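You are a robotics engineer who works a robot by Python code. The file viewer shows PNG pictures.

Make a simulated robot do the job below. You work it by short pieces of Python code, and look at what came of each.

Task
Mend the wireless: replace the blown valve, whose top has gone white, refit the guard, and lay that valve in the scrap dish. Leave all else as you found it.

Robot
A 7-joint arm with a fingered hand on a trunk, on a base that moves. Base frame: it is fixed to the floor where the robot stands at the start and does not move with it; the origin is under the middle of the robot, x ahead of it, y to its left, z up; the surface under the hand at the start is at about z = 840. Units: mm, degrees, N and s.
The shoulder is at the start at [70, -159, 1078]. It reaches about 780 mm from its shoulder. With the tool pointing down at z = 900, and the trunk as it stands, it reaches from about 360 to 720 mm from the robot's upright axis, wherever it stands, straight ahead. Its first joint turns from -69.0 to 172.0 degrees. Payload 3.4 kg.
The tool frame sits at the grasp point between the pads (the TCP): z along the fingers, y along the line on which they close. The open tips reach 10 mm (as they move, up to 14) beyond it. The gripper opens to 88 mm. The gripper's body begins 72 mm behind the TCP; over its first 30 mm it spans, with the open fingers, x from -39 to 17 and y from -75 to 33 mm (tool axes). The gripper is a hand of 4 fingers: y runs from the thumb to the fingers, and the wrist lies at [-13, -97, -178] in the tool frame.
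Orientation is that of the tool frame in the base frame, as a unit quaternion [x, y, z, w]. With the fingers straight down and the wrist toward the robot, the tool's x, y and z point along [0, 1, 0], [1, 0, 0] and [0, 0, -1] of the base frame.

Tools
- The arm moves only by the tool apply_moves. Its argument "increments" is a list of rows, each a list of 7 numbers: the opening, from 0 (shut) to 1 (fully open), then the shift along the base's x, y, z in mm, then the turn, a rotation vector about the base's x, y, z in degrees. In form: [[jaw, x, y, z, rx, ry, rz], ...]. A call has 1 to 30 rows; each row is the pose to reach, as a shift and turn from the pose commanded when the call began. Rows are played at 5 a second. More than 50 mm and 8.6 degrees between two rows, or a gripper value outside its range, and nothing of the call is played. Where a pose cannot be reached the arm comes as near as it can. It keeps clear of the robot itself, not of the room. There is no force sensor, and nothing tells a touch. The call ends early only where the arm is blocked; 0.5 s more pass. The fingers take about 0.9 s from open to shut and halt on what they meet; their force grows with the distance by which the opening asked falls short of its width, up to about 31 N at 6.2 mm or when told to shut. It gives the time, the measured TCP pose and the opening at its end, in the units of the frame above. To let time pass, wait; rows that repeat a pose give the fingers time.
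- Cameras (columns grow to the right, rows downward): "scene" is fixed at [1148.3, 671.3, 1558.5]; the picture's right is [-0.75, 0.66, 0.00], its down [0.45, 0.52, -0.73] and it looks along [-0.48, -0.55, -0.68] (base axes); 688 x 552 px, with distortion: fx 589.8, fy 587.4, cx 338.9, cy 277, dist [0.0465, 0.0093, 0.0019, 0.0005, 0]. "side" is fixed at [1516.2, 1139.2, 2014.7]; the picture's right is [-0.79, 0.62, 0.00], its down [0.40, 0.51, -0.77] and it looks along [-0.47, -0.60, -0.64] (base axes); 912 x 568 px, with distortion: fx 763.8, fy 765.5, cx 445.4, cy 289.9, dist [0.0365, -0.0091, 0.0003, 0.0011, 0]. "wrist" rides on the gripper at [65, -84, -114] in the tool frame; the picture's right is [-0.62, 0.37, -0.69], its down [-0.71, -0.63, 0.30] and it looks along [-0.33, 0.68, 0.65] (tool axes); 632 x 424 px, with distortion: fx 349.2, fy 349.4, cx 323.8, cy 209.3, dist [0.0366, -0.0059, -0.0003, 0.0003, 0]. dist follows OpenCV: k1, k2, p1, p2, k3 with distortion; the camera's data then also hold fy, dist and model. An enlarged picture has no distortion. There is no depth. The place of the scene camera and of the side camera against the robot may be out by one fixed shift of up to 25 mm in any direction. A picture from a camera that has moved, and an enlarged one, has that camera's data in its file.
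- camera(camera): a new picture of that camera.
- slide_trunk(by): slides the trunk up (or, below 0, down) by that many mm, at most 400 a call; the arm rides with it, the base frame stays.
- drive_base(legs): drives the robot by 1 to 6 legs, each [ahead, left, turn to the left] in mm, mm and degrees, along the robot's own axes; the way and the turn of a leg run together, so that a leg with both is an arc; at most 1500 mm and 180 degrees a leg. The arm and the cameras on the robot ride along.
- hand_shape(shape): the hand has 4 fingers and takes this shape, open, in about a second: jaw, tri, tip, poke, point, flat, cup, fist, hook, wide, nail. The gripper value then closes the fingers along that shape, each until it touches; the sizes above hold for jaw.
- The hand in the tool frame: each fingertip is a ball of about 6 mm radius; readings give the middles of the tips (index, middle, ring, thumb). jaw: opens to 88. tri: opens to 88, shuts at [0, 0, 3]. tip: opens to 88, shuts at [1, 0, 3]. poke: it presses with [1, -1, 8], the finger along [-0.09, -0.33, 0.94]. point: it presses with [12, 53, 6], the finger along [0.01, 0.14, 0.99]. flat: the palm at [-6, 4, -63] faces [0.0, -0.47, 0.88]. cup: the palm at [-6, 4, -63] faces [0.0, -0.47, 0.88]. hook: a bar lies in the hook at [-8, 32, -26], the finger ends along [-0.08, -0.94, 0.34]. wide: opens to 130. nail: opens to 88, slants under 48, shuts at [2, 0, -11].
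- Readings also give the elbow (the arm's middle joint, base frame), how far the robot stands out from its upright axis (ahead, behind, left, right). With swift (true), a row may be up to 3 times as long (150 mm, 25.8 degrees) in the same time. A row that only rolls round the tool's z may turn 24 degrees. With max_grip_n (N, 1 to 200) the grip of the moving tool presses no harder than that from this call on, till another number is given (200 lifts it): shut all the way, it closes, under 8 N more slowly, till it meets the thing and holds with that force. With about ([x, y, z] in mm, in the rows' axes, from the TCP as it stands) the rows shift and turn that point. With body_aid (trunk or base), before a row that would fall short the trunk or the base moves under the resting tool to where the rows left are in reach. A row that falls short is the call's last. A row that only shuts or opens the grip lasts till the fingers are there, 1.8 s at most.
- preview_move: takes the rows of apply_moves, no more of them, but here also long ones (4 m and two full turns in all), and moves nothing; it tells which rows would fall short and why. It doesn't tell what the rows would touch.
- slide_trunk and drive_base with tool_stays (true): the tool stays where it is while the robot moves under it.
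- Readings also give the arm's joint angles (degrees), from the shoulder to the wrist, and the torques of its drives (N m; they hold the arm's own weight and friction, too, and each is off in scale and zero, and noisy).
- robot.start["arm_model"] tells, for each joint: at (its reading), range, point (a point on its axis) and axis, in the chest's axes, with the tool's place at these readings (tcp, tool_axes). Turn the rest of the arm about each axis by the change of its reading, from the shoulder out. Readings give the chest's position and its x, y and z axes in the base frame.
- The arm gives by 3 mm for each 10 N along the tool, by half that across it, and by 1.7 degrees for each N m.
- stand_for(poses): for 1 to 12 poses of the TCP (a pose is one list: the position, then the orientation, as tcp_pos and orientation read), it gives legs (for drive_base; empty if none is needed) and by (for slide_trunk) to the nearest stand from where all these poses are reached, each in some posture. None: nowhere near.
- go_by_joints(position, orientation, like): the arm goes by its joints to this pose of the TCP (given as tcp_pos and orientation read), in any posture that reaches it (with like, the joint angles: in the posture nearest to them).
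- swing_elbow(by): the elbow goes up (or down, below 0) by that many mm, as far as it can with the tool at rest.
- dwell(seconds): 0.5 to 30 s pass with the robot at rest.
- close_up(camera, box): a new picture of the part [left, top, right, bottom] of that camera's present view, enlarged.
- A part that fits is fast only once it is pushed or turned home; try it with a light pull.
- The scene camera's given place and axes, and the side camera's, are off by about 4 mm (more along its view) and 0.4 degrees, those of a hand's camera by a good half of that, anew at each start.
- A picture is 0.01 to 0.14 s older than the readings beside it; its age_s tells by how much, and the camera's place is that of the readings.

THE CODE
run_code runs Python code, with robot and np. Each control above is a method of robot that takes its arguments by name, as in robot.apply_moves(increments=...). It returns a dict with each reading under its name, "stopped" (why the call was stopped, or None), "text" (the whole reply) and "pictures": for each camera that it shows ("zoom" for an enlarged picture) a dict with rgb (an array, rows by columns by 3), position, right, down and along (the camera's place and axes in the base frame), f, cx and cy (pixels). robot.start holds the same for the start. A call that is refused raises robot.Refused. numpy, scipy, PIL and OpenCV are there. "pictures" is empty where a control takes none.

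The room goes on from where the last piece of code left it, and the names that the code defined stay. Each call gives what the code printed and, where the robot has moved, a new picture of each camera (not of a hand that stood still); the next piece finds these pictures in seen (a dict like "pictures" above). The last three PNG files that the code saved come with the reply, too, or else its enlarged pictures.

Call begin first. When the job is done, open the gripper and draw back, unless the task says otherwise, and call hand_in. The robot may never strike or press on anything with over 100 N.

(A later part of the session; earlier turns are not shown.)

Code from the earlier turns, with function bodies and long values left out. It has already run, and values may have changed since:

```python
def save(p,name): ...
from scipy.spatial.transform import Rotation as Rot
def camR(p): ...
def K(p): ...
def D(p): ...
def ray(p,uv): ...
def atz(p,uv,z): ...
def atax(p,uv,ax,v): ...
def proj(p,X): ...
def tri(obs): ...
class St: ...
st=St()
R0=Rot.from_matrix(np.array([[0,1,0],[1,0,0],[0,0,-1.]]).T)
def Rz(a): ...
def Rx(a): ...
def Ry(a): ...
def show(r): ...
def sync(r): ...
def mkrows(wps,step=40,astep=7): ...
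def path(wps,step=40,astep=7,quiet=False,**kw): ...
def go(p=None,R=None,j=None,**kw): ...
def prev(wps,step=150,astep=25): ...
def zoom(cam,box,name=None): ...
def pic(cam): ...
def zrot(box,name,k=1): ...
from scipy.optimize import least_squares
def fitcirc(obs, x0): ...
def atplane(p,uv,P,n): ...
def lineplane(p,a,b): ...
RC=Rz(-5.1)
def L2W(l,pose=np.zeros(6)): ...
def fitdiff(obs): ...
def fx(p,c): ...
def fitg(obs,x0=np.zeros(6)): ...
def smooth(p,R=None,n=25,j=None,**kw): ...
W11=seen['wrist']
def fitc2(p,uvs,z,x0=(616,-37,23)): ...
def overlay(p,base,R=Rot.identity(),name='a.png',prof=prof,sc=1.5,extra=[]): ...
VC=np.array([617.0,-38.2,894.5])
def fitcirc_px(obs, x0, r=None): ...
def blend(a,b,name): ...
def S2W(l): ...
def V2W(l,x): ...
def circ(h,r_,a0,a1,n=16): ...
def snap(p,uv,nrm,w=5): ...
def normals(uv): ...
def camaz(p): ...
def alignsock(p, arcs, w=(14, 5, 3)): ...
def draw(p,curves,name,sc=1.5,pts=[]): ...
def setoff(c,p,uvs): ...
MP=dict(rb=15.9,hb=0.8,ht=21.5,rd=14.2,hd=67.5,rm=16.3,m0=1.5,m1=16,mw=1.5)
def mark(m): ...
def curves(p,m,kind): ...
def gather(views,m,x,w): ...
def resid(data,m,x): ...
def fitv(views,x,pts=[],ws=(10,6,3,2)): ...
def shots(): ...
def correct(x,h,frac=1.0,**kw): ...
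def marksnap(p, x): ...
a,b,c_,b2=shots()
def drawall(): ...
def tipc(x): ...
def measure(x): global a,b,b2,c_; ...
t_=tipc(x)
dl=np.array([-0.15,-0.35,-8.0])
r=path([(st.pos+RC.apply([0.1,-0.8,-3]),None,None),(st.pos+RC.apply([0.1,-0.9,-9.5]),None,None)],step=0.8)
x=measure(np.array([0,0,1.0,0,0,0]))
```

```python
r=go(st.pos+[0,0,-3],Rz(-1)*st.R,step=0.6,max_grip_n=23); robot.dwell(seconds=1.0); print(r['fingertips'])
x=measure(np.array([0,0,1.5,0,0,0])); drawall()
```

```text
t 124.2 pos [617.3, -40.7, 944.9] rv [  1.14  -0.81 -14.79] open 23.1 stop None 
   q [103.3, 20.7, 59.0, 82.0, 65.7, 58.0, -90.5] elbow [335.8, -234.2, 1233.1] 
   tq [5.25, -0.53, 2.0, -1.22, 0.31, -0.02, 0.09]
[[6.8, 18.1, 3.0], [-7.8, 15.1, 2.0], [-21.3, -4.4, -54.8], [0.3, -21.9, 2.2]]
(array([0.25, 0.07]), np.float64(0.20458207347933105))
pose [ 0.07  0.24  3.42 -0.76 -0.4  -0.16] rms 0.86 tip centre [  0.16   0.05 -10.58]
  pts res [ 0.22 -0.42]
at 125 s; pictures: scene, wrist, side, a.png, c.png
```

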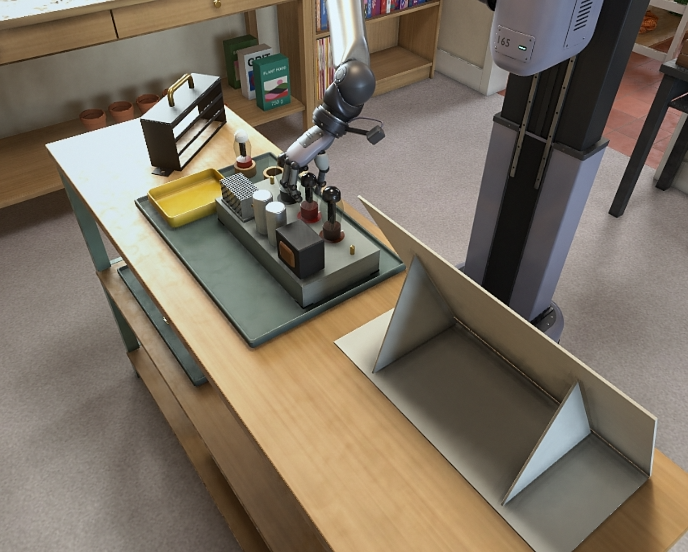

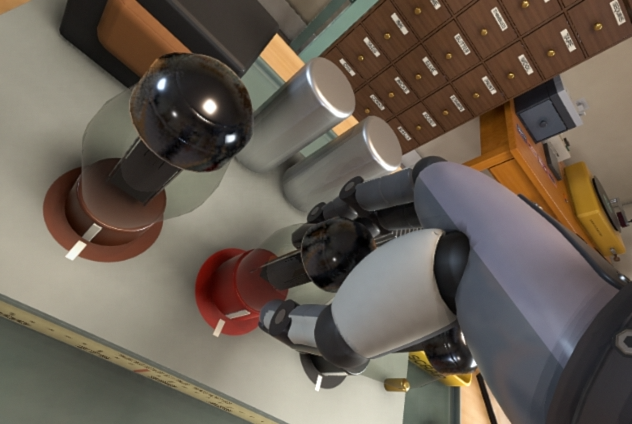

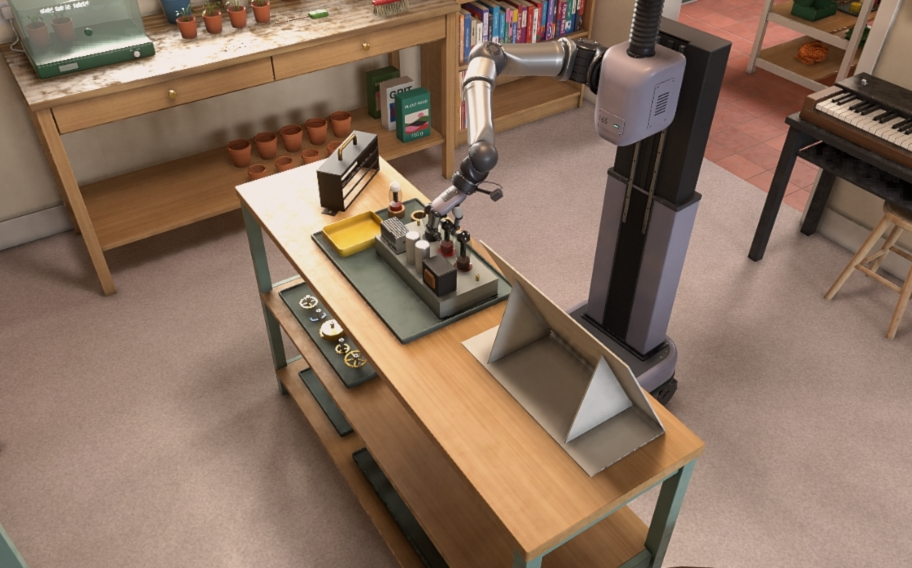

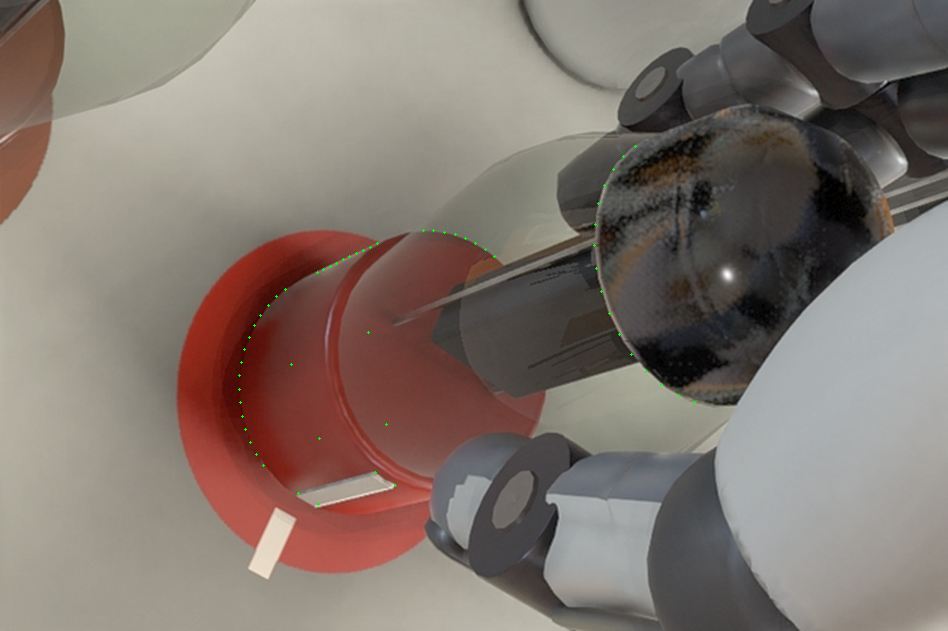

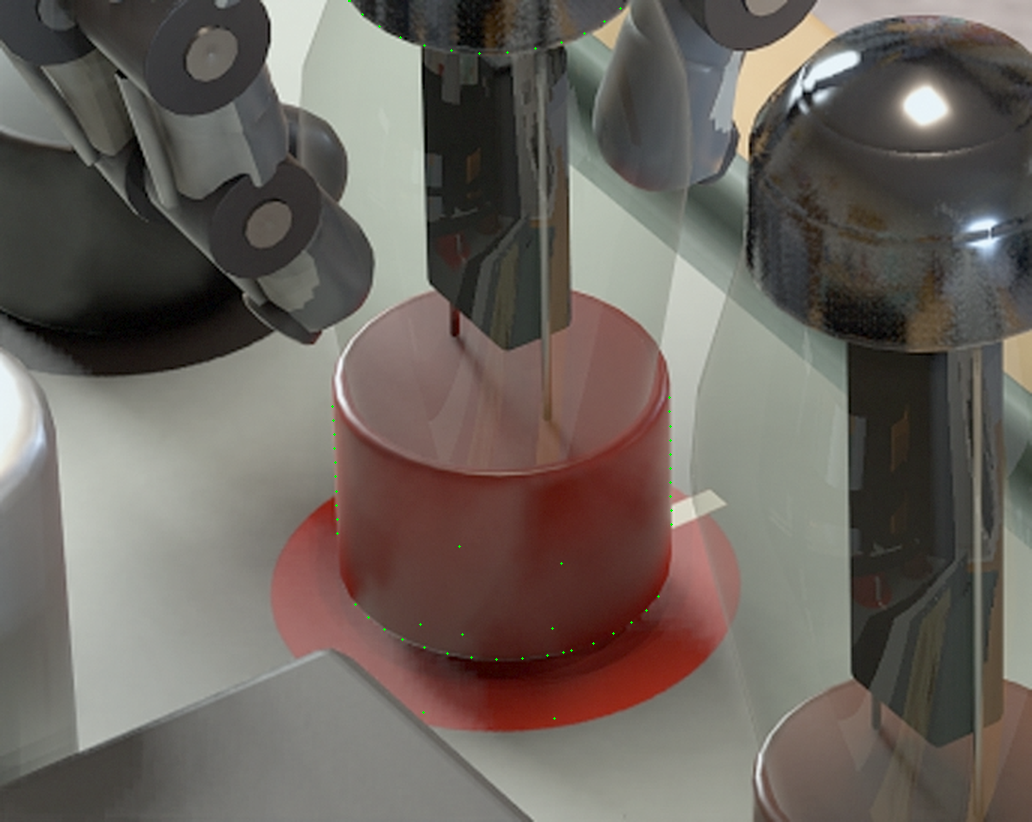

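```python
r=go(st.pos+[0,-0.4,-3.5],step=0.6); robot.dwell(seconds=1.0); print(r['fingertips'])
x=measure(np.array([0,0,1.5,0,0,0])); drawall()
```

```text
t 126.6 pos [616.5, -40.7, 941.8] rv [  1.22  -0.89 -14.95] open 22.6 stop None 
   q [103.0, 20.6, 58.7, 81.9, 65.3, 57.8, -89.9] elbow [336.1, -233.2, 1231.2] 
   tq [5.1, -0.58, 1.83, -1.18, 0.39, -0.2, -0.04]
[[7.4, 18.6, 3.1], [-7.8, 15.1, 2.0], [-21.3, -4.4, -54.8], [-0.4, -20.1, 1.1]]
(array([-0.06, -0.55]), np.float64(0.3069545283944879))
pose [-0.04  0.05 -0.21 -0.05 -0.11  0.43] rms 1.04 tip centre [ -0.01   0.04 -14.21]
  pts res [-0.12  0.33]
at 128 s; pictures: scene, wrist, side, a.png, c.png
```

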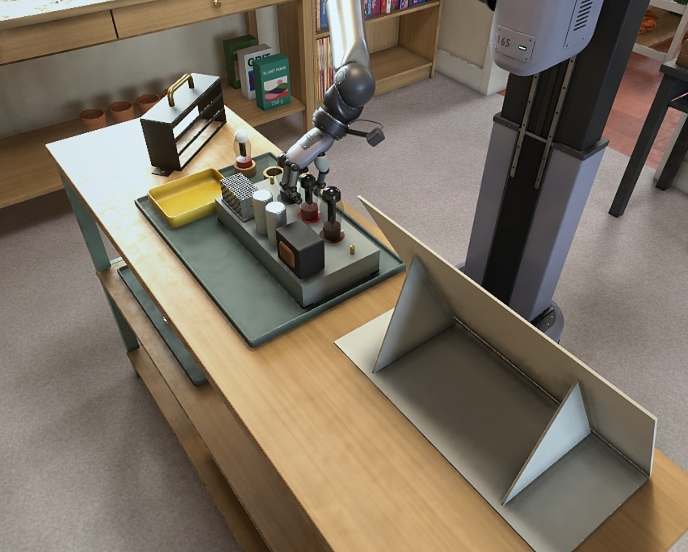

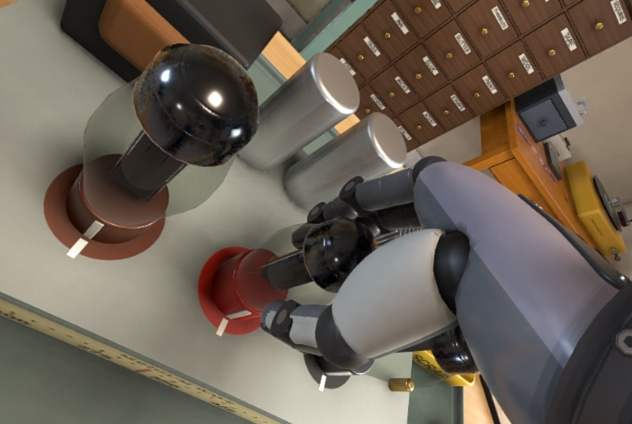

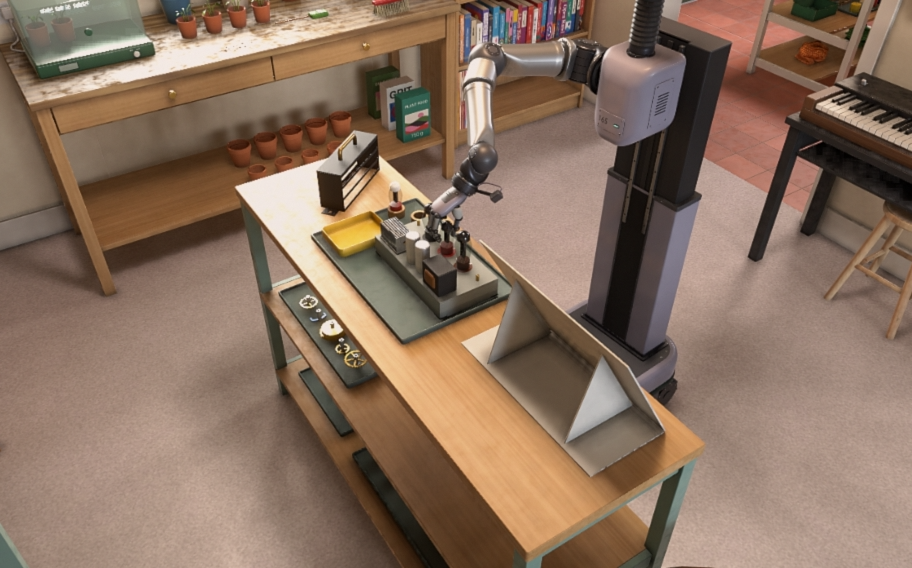

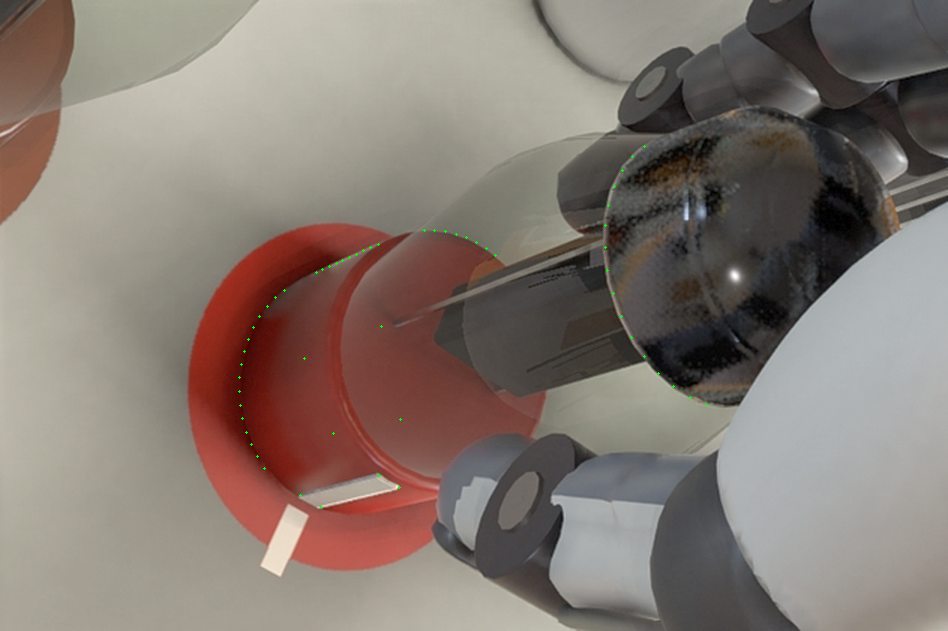

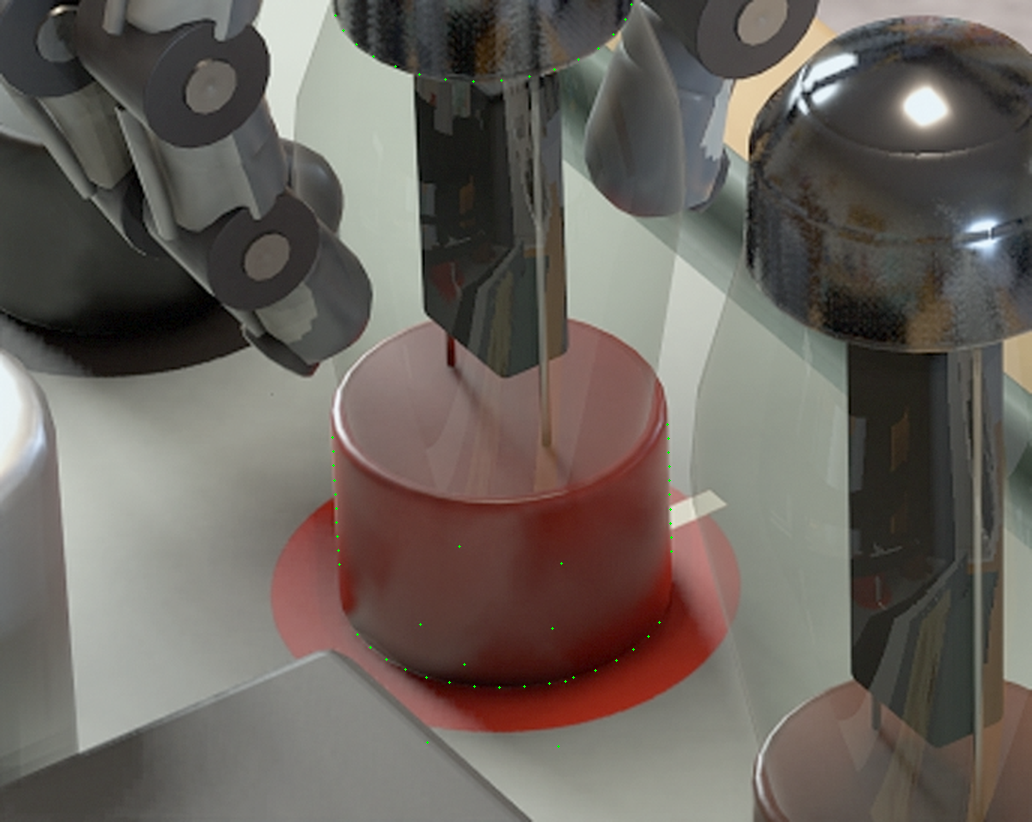

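```python
Pp=st.pos.copy(); print(Pp)
for dz in (5.5,8.0):
    r=go(Pp+[0,0,dz],step=0.8); robot.dwell(seconds=0.8)
    x=measure(np.zeros(6))
r=go(Pp+[0,0,-0.5],step=1.0); robot.dwell(seconds=0.8); x=measure(np.zeros(6))
r=go(Pp+[0,0,5],step=1.0)
r=path([(None,None,0.3),(None,None,0.42),(None,None,0.55),(None,None,0.7),(None,None,0.7)])
x=measure(np.zeros(6)); drawall()
```

```text
[616.92 -41.68 935.84]
t 129.3 pos [615.8, -42.1, 943.0] rv [  1.06  -0.57 -14.79] open 22.4 stop None 
   q [103.2, 20.6, 58.7, 82.0, 65.8, 58.0, -90.4] elbow [338.6, -234.6, 1226.9] 
   tq [8.14, -0.48, 4.72, -1.93, -0.11, -0.25, 0.18]
(array([-0.05, -1.01]), np.float64(0.3722383130456247))
pose [-0.01  0.03 -0.28 -0.18 -0.01  1.15] rms 1.07 tip centre [ -0.    -0.01 -14.28]
  pts res [-0.13  0.43]
t 131.2 pos [617.3, -43.4, 943.3] rv [  0.97  -0.49 -14.86] open 22.9 stop None 
   q [103.4, 20.8, 58.7, 82.3, 65.8, 58.1, -90.3] elbow [337.9, -233.7, 1230.4] 
   tq [9.96, 0.26, 5.67, -1.87, -0.29, -0.22, 0.11]
(array([-0.32,  0.46]), np.float64(0.27147704092390346))
pose [ 0.05  0.06 -0.13 -0.31  0.06  0.62] rms 1.04 tip centre [  0.04  -0.02 -14.13]
  pts res [ 0.12 -0.15]
t 134.2 pos [616.5, -42.0, 942.5] rv [  1.22  -0.73 -14.95] open 21.7 stop None 
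   q [103.0, 20.5, 58.5, 81.9, 65.4, 57.7, -89.8] elbow [339.1, -233.3, 1228.9] 
   tq [6.18, -1.06, 2.68, -0.64, 0.25, -0.43, 0.11]
(array([ 0.29, -1.18]), np.float64(0.7136052751734931))
pose [-0.02  0.05 -0.17 -0.45  0.1   0.88] rms 1.04 tip centre [ -0.04  -0.06 -14.17]
  pts res [-0.13  0.4 ]
t 136.2 pos [616.6, -41.9, 942.9] rv [  1.14  -0.65 -14.95] open 22.1 stop None 
   q [103.2, 20.5, 58.5, 81.9, 65.7, 57.8, -90.1] elbow [339.1, -233.3, 1228.9] 
   tq [8.22, -0.12, 4.54, -1.52, -0.03, -0.42, 0.1]
t 138.6 pos [616.2, -40.8, 940.5] rv [  1.14  -0.49 -14.95] open 61.3 stop None 
   q [103.2, 20.6, 58.5, 82.1, 65.6, 57.8, -90.0] elbow [339.1, -233.3, 1228.9] 
   tq [9.02, 0.14, 4.91, -1.82, -0.2, -0.12, 0.09]
(array([1.02, 1.15]), np.float64(0.31249171118074937))
pose [-0.04 -0.13 -0.26 -0.51 -0.02  0.01] rms 1.03 tip centre [ -0.04  -0.26 -14.26]
  pts res [-0.01  0.13]
at 139 s; pictures: scene, wrist, side, a.png, c.png
```

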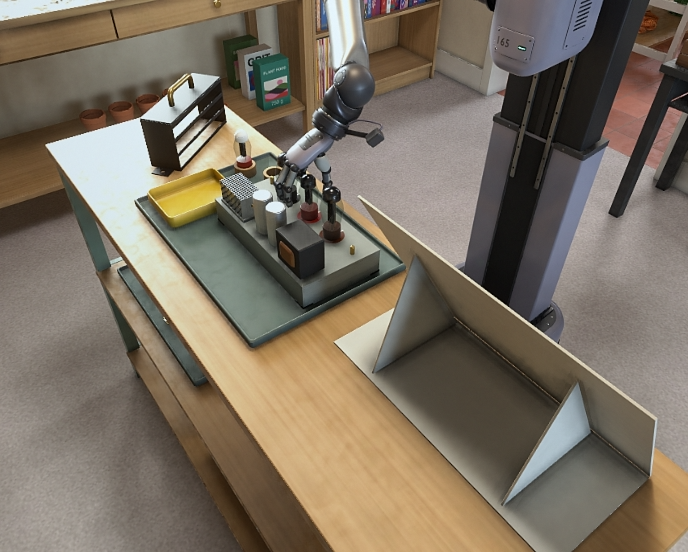

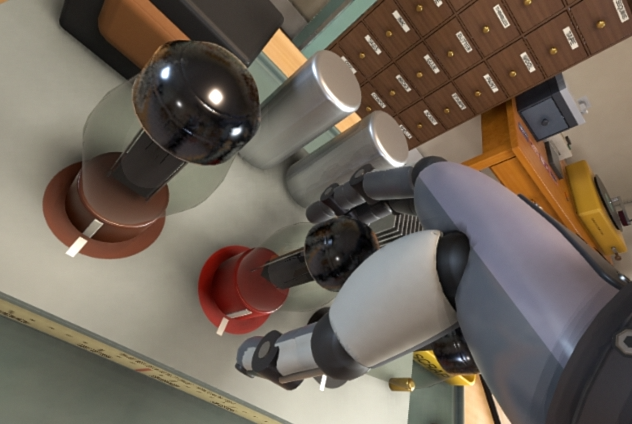

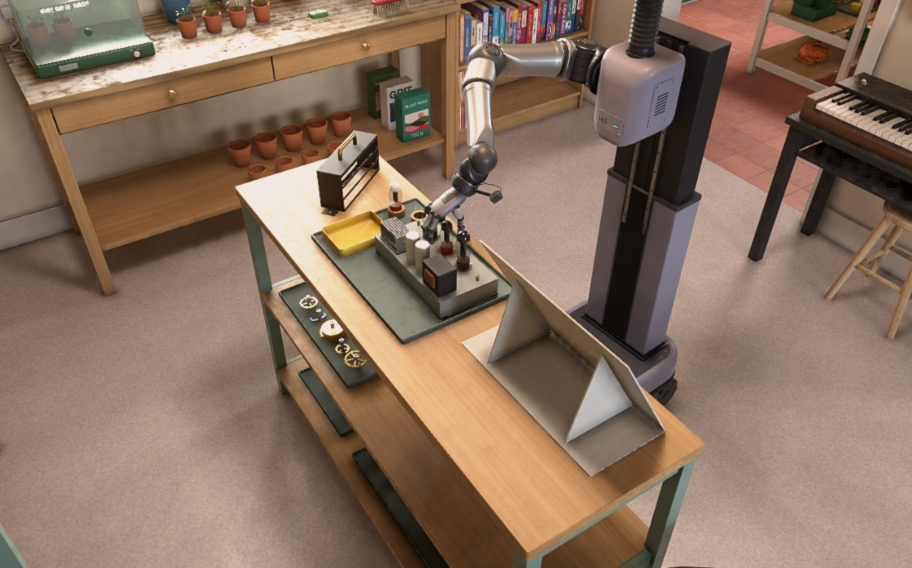

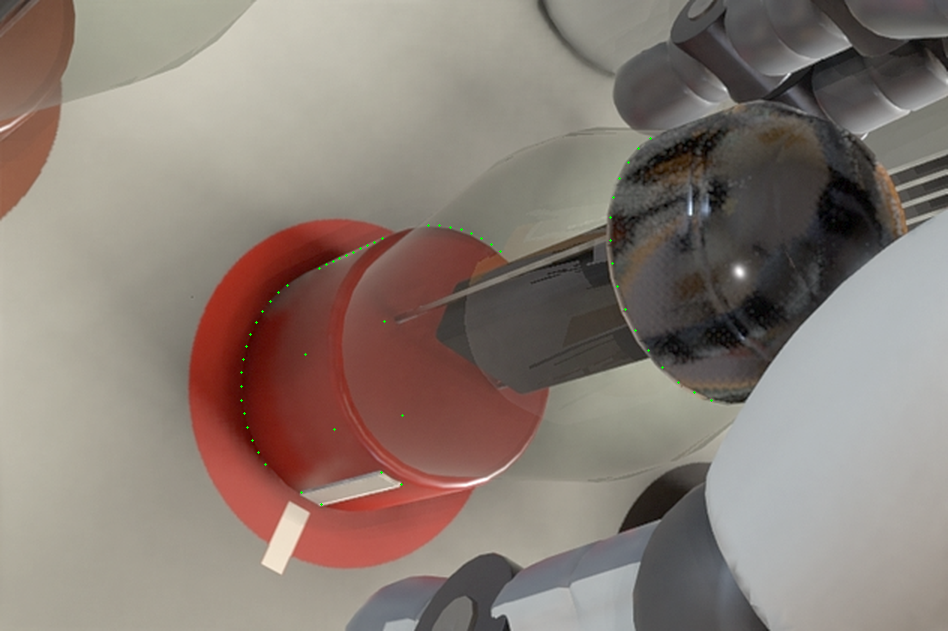

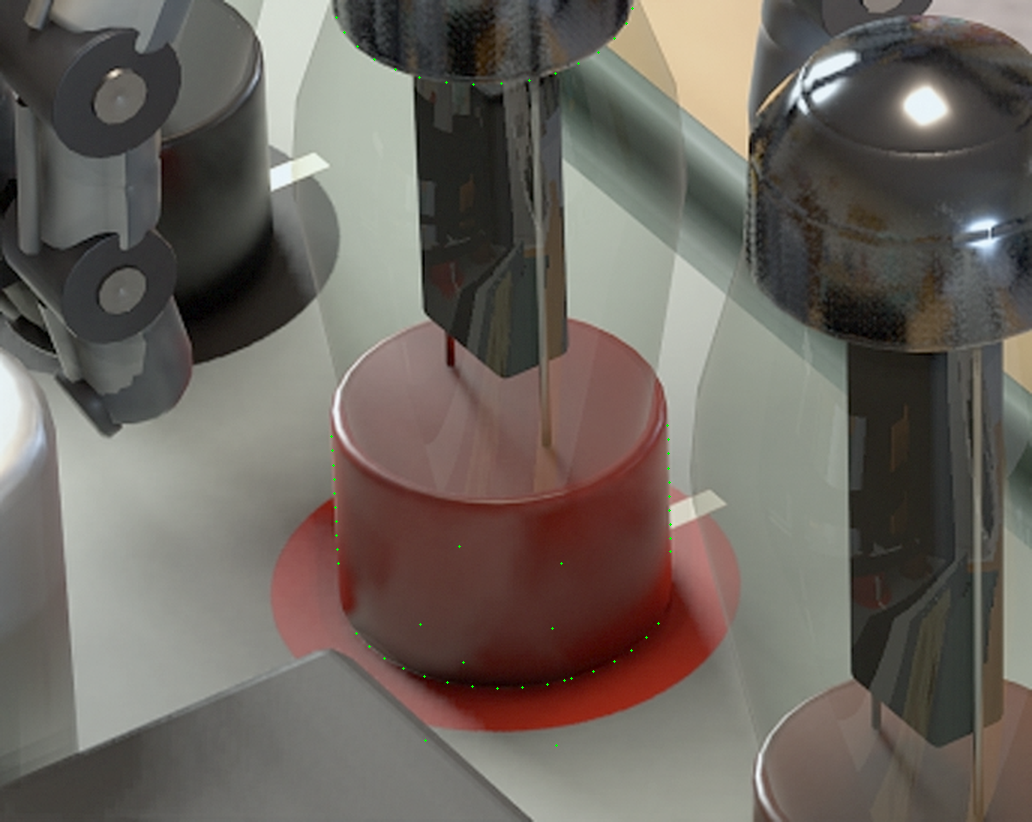

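```python
r=go(st.pos+[0,0,110],step=10)
r=go([600,-40,1100],Rz(-5)*R0)
W32=pic('wrist'); save(W32,'a.png')
BPL=[332,228,372,268]; BPR=[255,162,295,202]
ZS_pl=zoom('scene',BPL,'b.png'); ZS_pr=zoom('scene',BPR,'c.png')
ZD_pl=zoom('side',[460,260,500,292]); ZD_pr=zoom('side',[402,205,442,237])
r=path([([590,-300,1100],Rz(-30)*R0,None),([590,-480,1060],Rz(-56)*R0,None)],step=30,astep=6); r=robot.dwell(seconds=1)
```

```text
t 141.3 pos [615.9, -41.6, 1050.5] rv [  1.14  -0.49 -14.95] open 61.3 stop None 
   q [113.6, 22.9, 64.5, 82.9, 76.5, 66.1, -100.1] elbow [322.0, -242.2, 1278.6] 
   tq [9.11, 0.29, 5.19, -2.37, -0.16, -0.14, 0.04]
t 142.2 pos [600.6, -40.8, 1100.2] rv [ 0.08  0.08 -5.03] open 61.3 stop None 
   q [118.5, 26.7, 67.8, 86.0, 82.0, 66.4, -113.1] elbow [305.5, -261.0, 1298.5] 
   tq [8.74, -0.29, 5.5, -2.55, -0.13, -0.21, 0.09]
t 145.8 pos [588.5, -479.1, 1061.1] rv [  0.25   0.25 -55.92] open 61.3 stop None 
   q [117.3, 56.6, 55.1, 62.1, 75.8, 68.0, -116.3] elbow [232.5, -381.7, 1247.7] 
   tq [6.93, -3.12, 4.23, -2.01, -0.12, -0.23, 0.15]
at 147 s; pictures: scene, wrist, side, a.png, b.png, c.png
```

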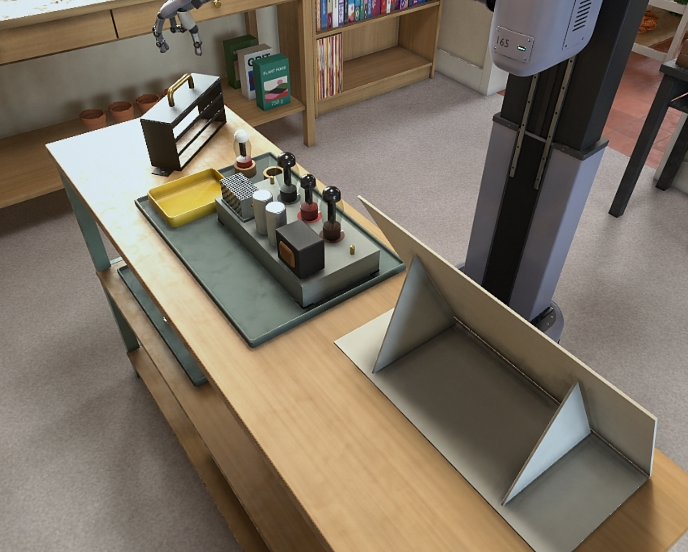

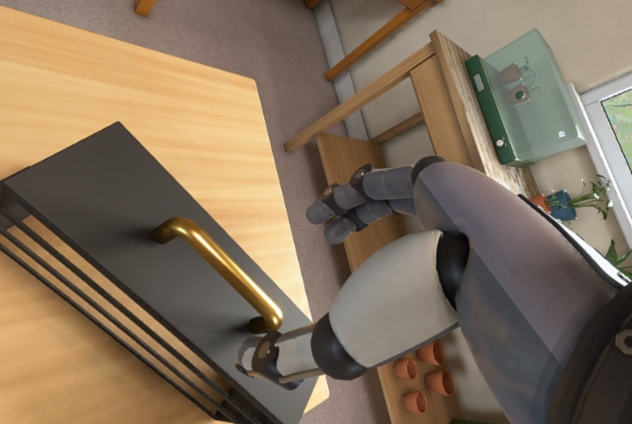

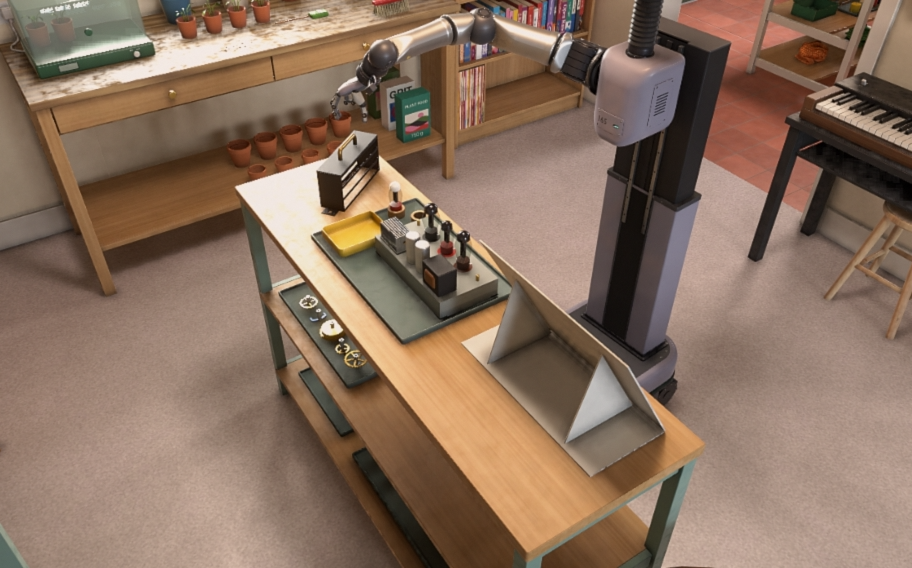

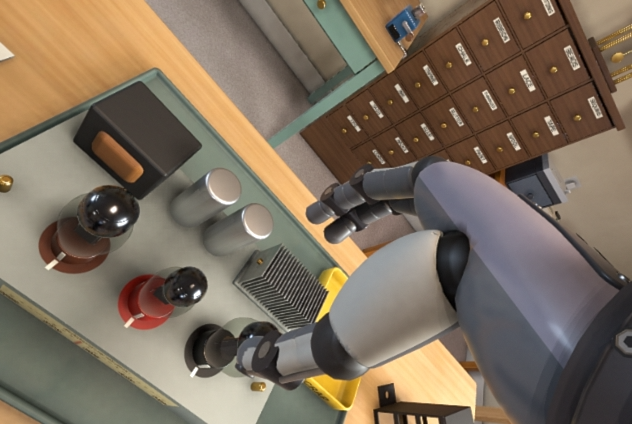

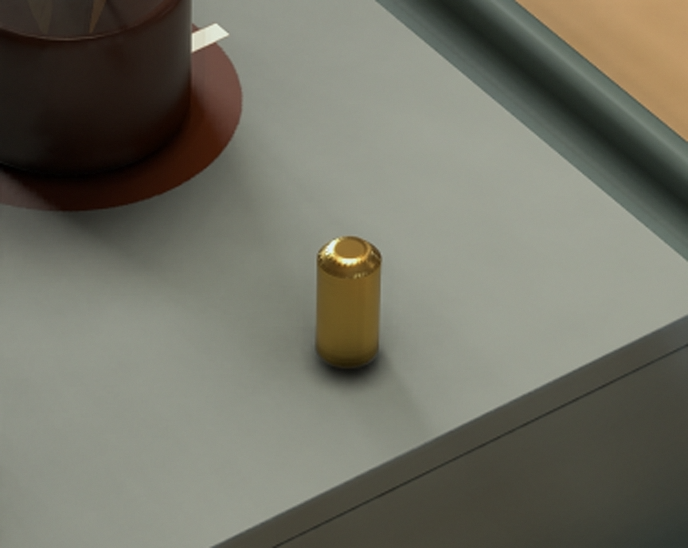

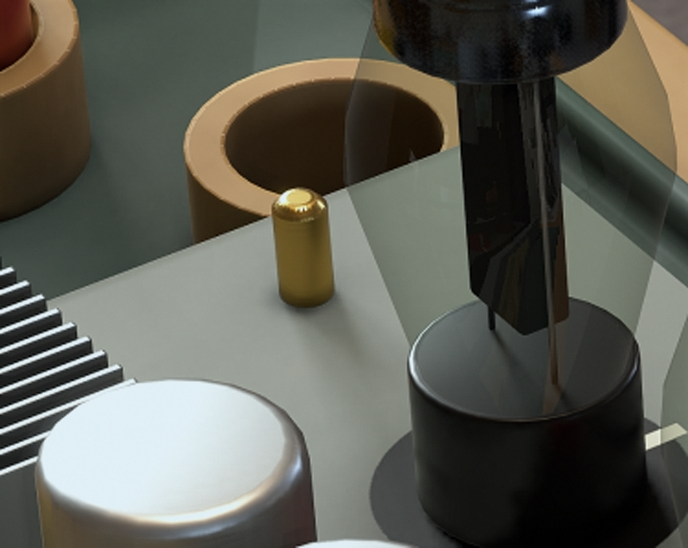

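```python
W33=seen['wrist']
Z33=zoom('wrist',[0,105,330,345],'a.png'); Z33h=zoom('wrist',[135,205,315,345],'b.png'); ZS33=zoom('scene',[125,62,245,185],'c.png')
for n,p,ub,ut in [('L',ZS_pl,(347.5,348),(349,247)),('R',ZS_pr,(307,290),(299,197))]:
    q=fx(p,'scene'); P=atz(q,ub,894.5); print(n,P,RC.inv().apply(P-VC),'top',RC.inv().apply(atplane(q,ut,P,[0.6,0.8,0])-VC))
for uv in [(119,121),(3,180),(165,234),(258,326)]: print(atz(W33,uv,953))
for uv in [(141,68),(216,221)]: print(atz(W11,uv,953))
```

```text
L [628.9   91.71 894.5 ] [  0.3  130.45   0.  ] top [  0.36 130.42  16.42]
R [ 605.58 -167.51  894.5 ] [   0.12 -129.81    0.  ] top [   0.06 -129.77   15.74]
[ 715.18 -466.02  953.  ]
[ 678.73 -406.13  953.  ]
[ 637.79 -475.05  953.  ]
[ 560.34 -521.74  953.  ]
[ 713.29 -463.85  953.  ]
[ 636.97 -472.27  953.  ]
at 147 s; pictures: a.png, b.png, c.png
```

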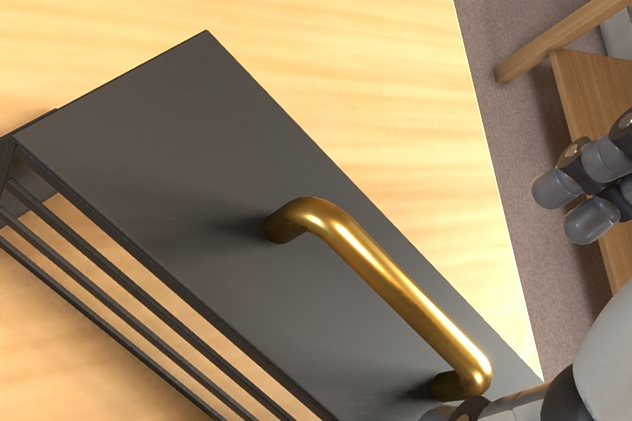

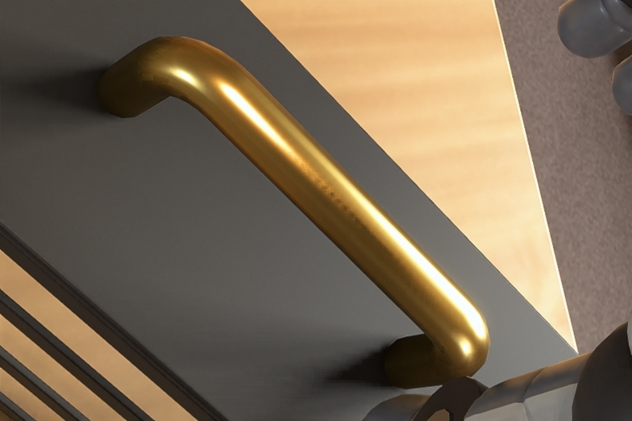

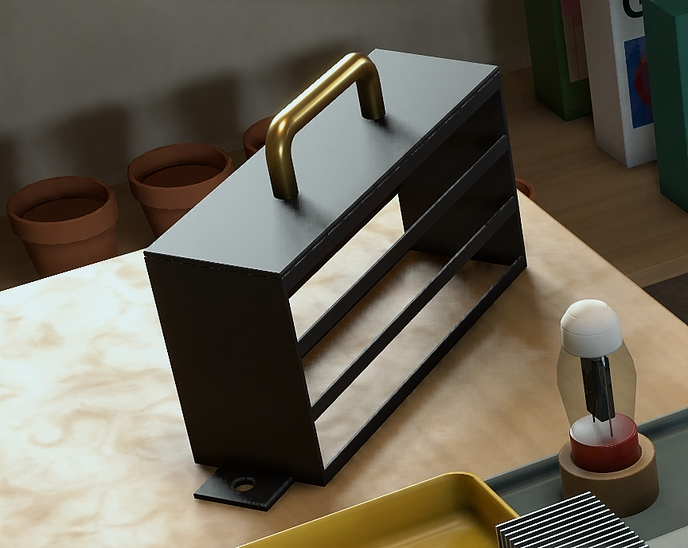

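```python
C0=VC.copy()
def fitpark(x):
    R=Rz(x[3]); P=lambda l:np.array(x[:3])+R.apply(l); q=fx(ZS33,'scene'); q['position']=q['position']+x[4:7]; hw,hl,H=x[7:10]
    out=[]
    for p,l,uv in [(Z33,(hw,hl,H),(207,30)),(Z33,(-hw,hl,H),(11,136)),(W11,(hw,hl,H),(141,68)),(q,(hw,hl,H),(145,251)),(q,(-hw,hl,H),(280,277)),(q,(hw,-hl,H),(376,49)),(q,(-hw,-hl,H),(499,66)),(q,(-hw,hl,0),(325,486)),(q,(hw,hl,0),(195,462)),(q,(-hw,-hl,0),(526,267)),(Z33h,(0,46,H),(124,88)),(Z33h,(0,-46,H),(407,362))]:
        out+=list((proj(p,P(l))-uv)*np.linalg.norm(p['position']-P(l))/p['f'])
    return np.r_[out,x[4:7]*0.2,(x[2]-840)*0.3]
so=least_squares(fitpark,[599,-498,840,-59,0,0,0,36,116,113]); print(so.x,np.round(so.fun,1))
GP=so.x[:3].copy(); gy=so.x[3]; GD=so.x[7:10].copy()
exg=Rz(gy).apply([1,0,0])
for uv in [(245,122),(420,298)]: print('bar',atplane(Z33h,uv,GP,exg))
```

```text
[ 599.58 -497.28  836.26  -58.26   -1.1     0.29    0.05   35.47  115.44  113.87] [-0.4  0.1  0.2 -0.3  1.5 -0.7 -0.5  1.1  0.1 -0.8 -0.3  0.  -0.5  0.2  0.1  0.1  0.9  0.5  0.3 -1.2 -1.1  0.  -0.2  0.8 -0.2  0.1  0.  -1.1]
bar [ 622.2  -483.29  978.04]
bar [ 576.64 -511.48  977.75]
at 147 s; pictures: none, as the robot has not moved
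```

```python
RG=Rz(gy)*R0; PG2=np.array([GP[0],GP[1],980.0])
r=go(PG2+[0,0,40],RG,0.45,step=20)
r=go(PG2,step=8); r=go(j=0.28); r=robot.dwell(seconds=1); print(r['fingertips'])
Z34=zoom('wrist',[180,160,400,340],'a.png'); ZS34=zoom('scene',[145,50,215,115],'b.png'); ZD34=zoom('side',[320,115,380,170],'c.png')
print(proj(Z34,[PG2+[0,0,-1]+Rz(gy).apply([0,y,0]) for y in (0,20,30)]))
```

```text
t 148.0 pos [596.9, -497.2, 1018.5] rv [  0.    0.  -58.2] open 37.3 stop None 
   q [110.5, 54.1, 54.3, 55.3, 77.1, 62.3, -115.1] elbow [249.0, -373.5, 1229.3] 
   tq [7.8, -2.16, 4.01, -1.76, -0.24, -0.35, 0.16]
t 149.6 pos [598.4, -496.5, 979.3] rv [  0.     0.   -58.09] open 39.1 stop None 
   q [105.9, 53.7, 53.3, 54.9, 76.8, 57.8, -112.2] elbow [253.1, -370.6, 1215.9] 
   tq [7.52, -1.34, 3.98, -2.02, -0.18, -0.36, 0.14]
t 150.9 pos [598.5, -496.6, 979.5] rv [  0.17   0.   -58.2 ] open 23.3 stop None 
   q [105.9, 53.7, 53.3, 54.9, 76.8, 57.8, -112.2] elbow [253.1, -370.6, 1215.9] 
   tq [7.77, -1.77, 4.0, -2.09, -0.16, -0.27, 0.1]
[[7.3, 17.8, 3.8], [-6.7, 18.5, 2.5], [-20.3, -6.1, -46.3], [-0.6, -19.0, 2.2]]
[[339.87 260.28]
 [267.61 185.91]
 [229.03 146.2 ]]
at 152 s; pictures: scene, wrist, side, a.png, b.png, c.png
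```

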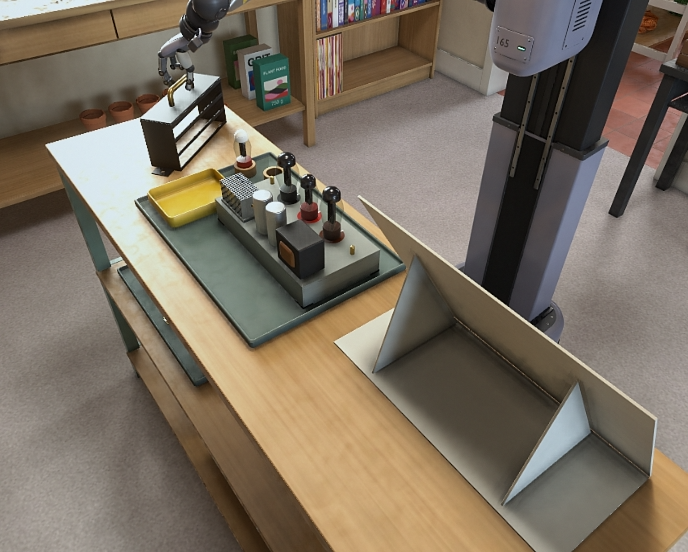

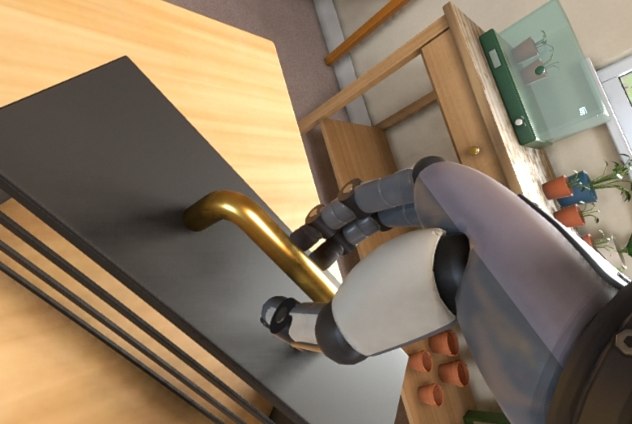

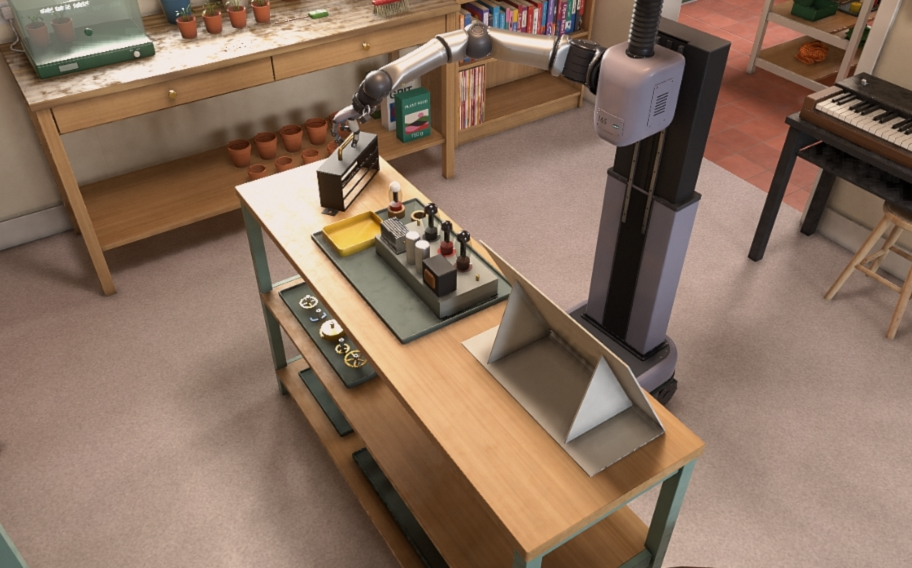

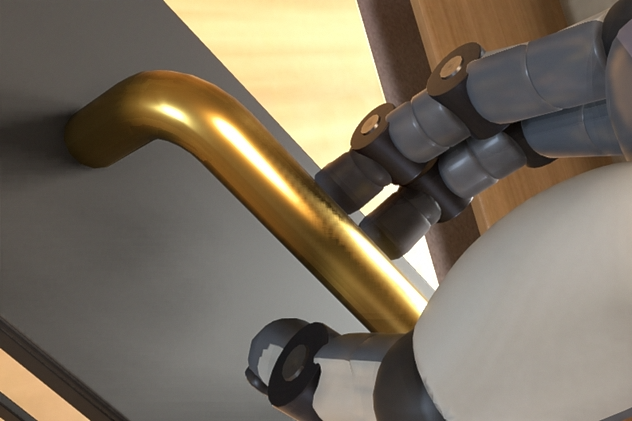

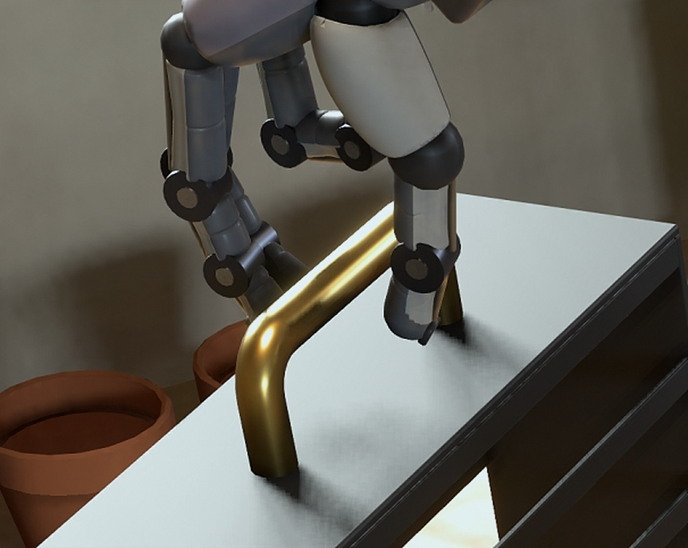

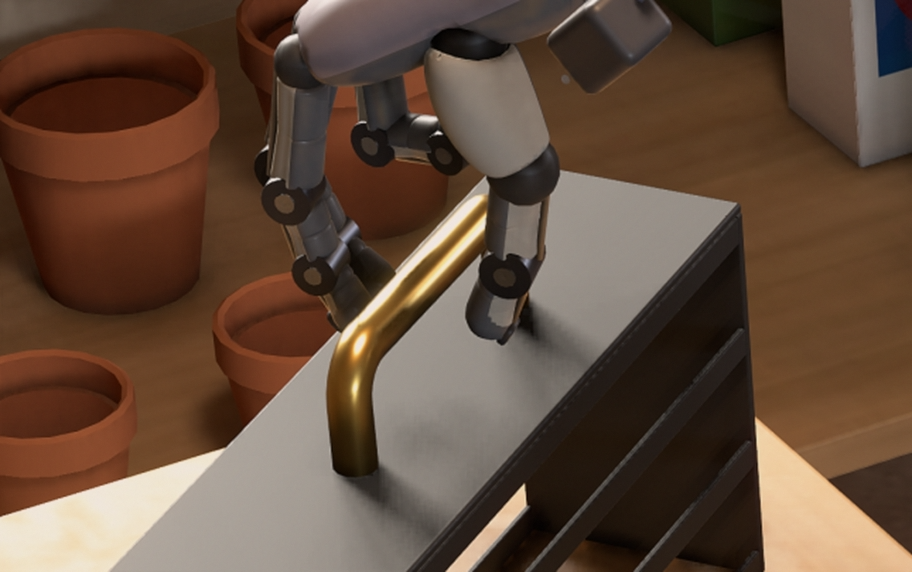

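```python
q=fx(ZS34,'scene'); T=st.pos+RG.apply([-0.4,-18.5,2.5]); dpx=np.array([408,317])-proj(q,T); print('thumb px diff',dpx)
o1,n1=lineplane(Z34,(347,260),(274,186)); o2,n2=lineplane(q,np.array([300,297])-dpx,np.array([370,243])-dpx); eyg=Rz(gy).apply([0,1,0])
Pb=np.linalg.solve(np.array([n1,n2,eyg]),[n1@o1,n2@o2,eyg@st.pos]); print('bar in tool',RG.inv().apply(Pb-st.pos))
r=go(j=0.0,max_grip_n=18); print(r['fingertips']); r=robot.dwell(seconds=1.5); print(r['fingertips'],r['opening'],r['joint torques'])
Z35=zoom('wrist',[180,160,400,340],'a.png'); ZS35=zoom('scene',[145,50,215,115],'b.png')
```

```text
thumb px diff [-2.59 17.26]
bar in tool [ -0.   -11.58 -16.41]
t 154.2 pos [598.8, -497.6, 980.4] rv [  0.08   0.08 -58.2 ] open 0.0 stop None 
   q [106.1, 53.8, 53.3, 55.1, 76.7, 58.0, -112.1] elbow [252.9, -372.0, 1216.3] 
   tq [9.04, -2.29, 4.74, -2.49, -0.33, -0.38, 0.11]
[[9.7, 1.7, 3.3], [-6.5, 2.6, 0.6], [-20.6, -6.9, -53.0], [1.2, -4.1, 0.7]]
[[6.7, 3.2, 3.1], [-10.0, -0.6, 0.8], [-21.5, -4.5, -54.4], [-1.4, -4.0, 1.6]] 0.0 [8.71, -2.04, 4.71, -2.35, -0.35, -0.41, 0.13]
at 156 s; pictures: scene, wrist, side, a.png, b.png
```

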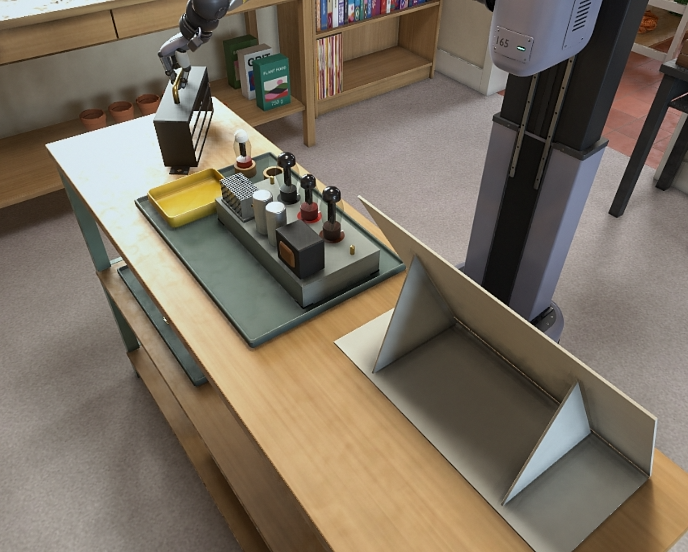

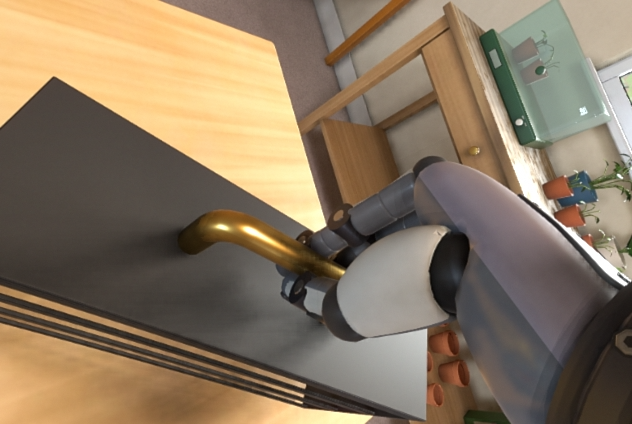

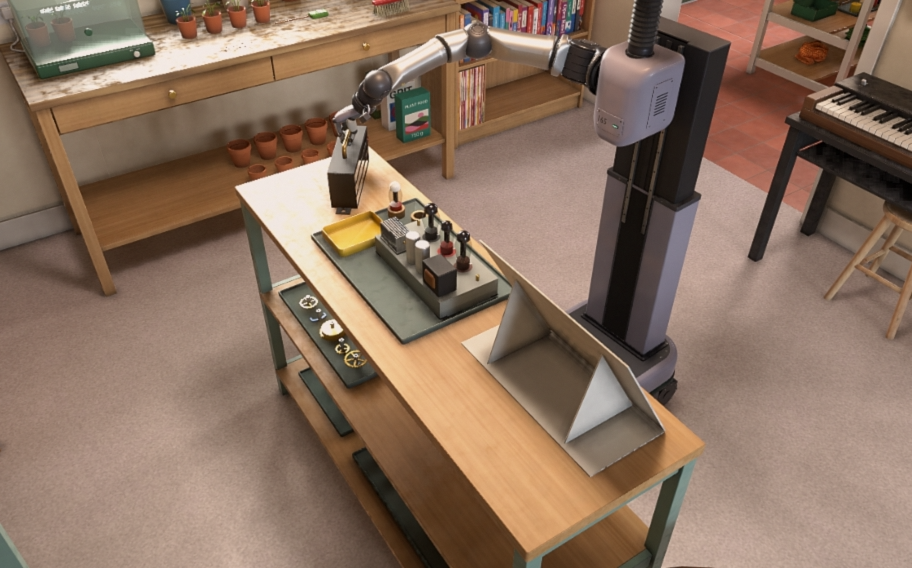

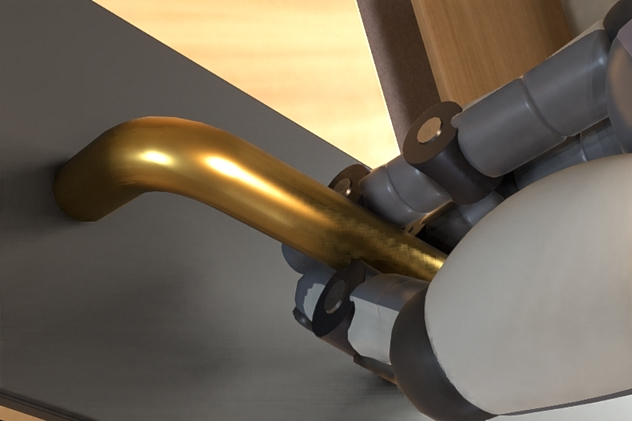

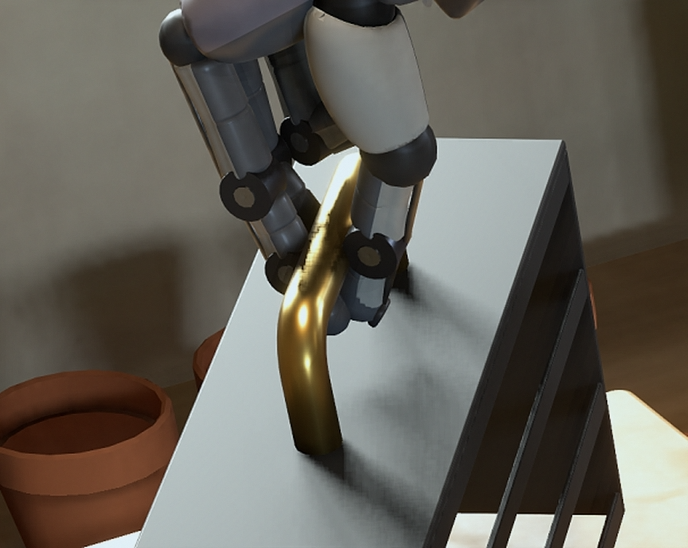

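```python
r=go(st.pos+[0,0,-9],step=1.5)
zoom('scene',[125,50,245,185],'a.png')
r=path([(None,None,0.08),(None,None,0.16),(None,None,0.24),(None,None,0.32),(None,None,0.45),(None,None,0.6),(None,None,0.7)])
r=go(st.pos+[0,0,90],step=12)
r=robot.hand_shape(shape='jaw'); st.jaw=1.0; print(r['fingertips'])
r=go([592,-485,1060],Rz(-43)*R0); robot.dwell(seconds=1)
Z36=zoom('wrist',[0,105,330,345],'b.png'); ZS36=zoom('scene',[125,62,245,185],'c.png')
```

```text
t 157.9 pos [599.9, -496.7, 971.8] rv [  0.17   0.   -58.2 ] open 0.0 stop None 
   q [104.8, 53.3, 53.2, 54.3, 76.9, 56.8, -111.7] elbow [255.9, -369.2, 1215.6] 
   tq [6.87, -1.31, 3.33, -1.73, -0.09, -0.16, 0.06]
t 161.6 pos [599.9, -496.8, 971.0] rv [  0.17   0.   -58.2 ] open 60.1 stop None 
   q [104.8, 53.4, 53.1, 54.4, 76.8, 56.8, -111.6] elbow [253.6, -370.5, 1210.8] 
   tq [7.76, -1.57, 3.83, -2.27, -0.15, -0.28, 0.08]
t 164.0 pos [599.0, -497.6, 1061.6] rv [ -0.08  -0.08 -58.06] open 60.4 stop None 
   q [114.8, 52.8, 54.6, 53.1, 79.0, 66.3, -119.1] elbow [247.3, -371.4, 1246.4] 
   tq [7.28, -2.94, 4.14, -2.19, -0.15, -0.28, 0.06]
[[4.7, 50.4, 2.9], [-8.4, 50.2, 3.1], [-23.4, 44.1, 1.9], [0.8, -49.0, 1.0]]
t 166.4 pos [590.4, -484.5, 1061.4] rv [  0.     0.17 -43.23] open 81.9 stop None 
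   q [117.9, 59.7, 55.5, 62.4, 79.6, 61.2, -131.2] elbow [222.6, -390.2, 1242.0] 
   tq [7.21, -2.83, 4.94, -1.73, -0.04, -0.38, 0.04]
at 169 s; pictures: scene, wrist, side, a.png, b.png, c.png
```

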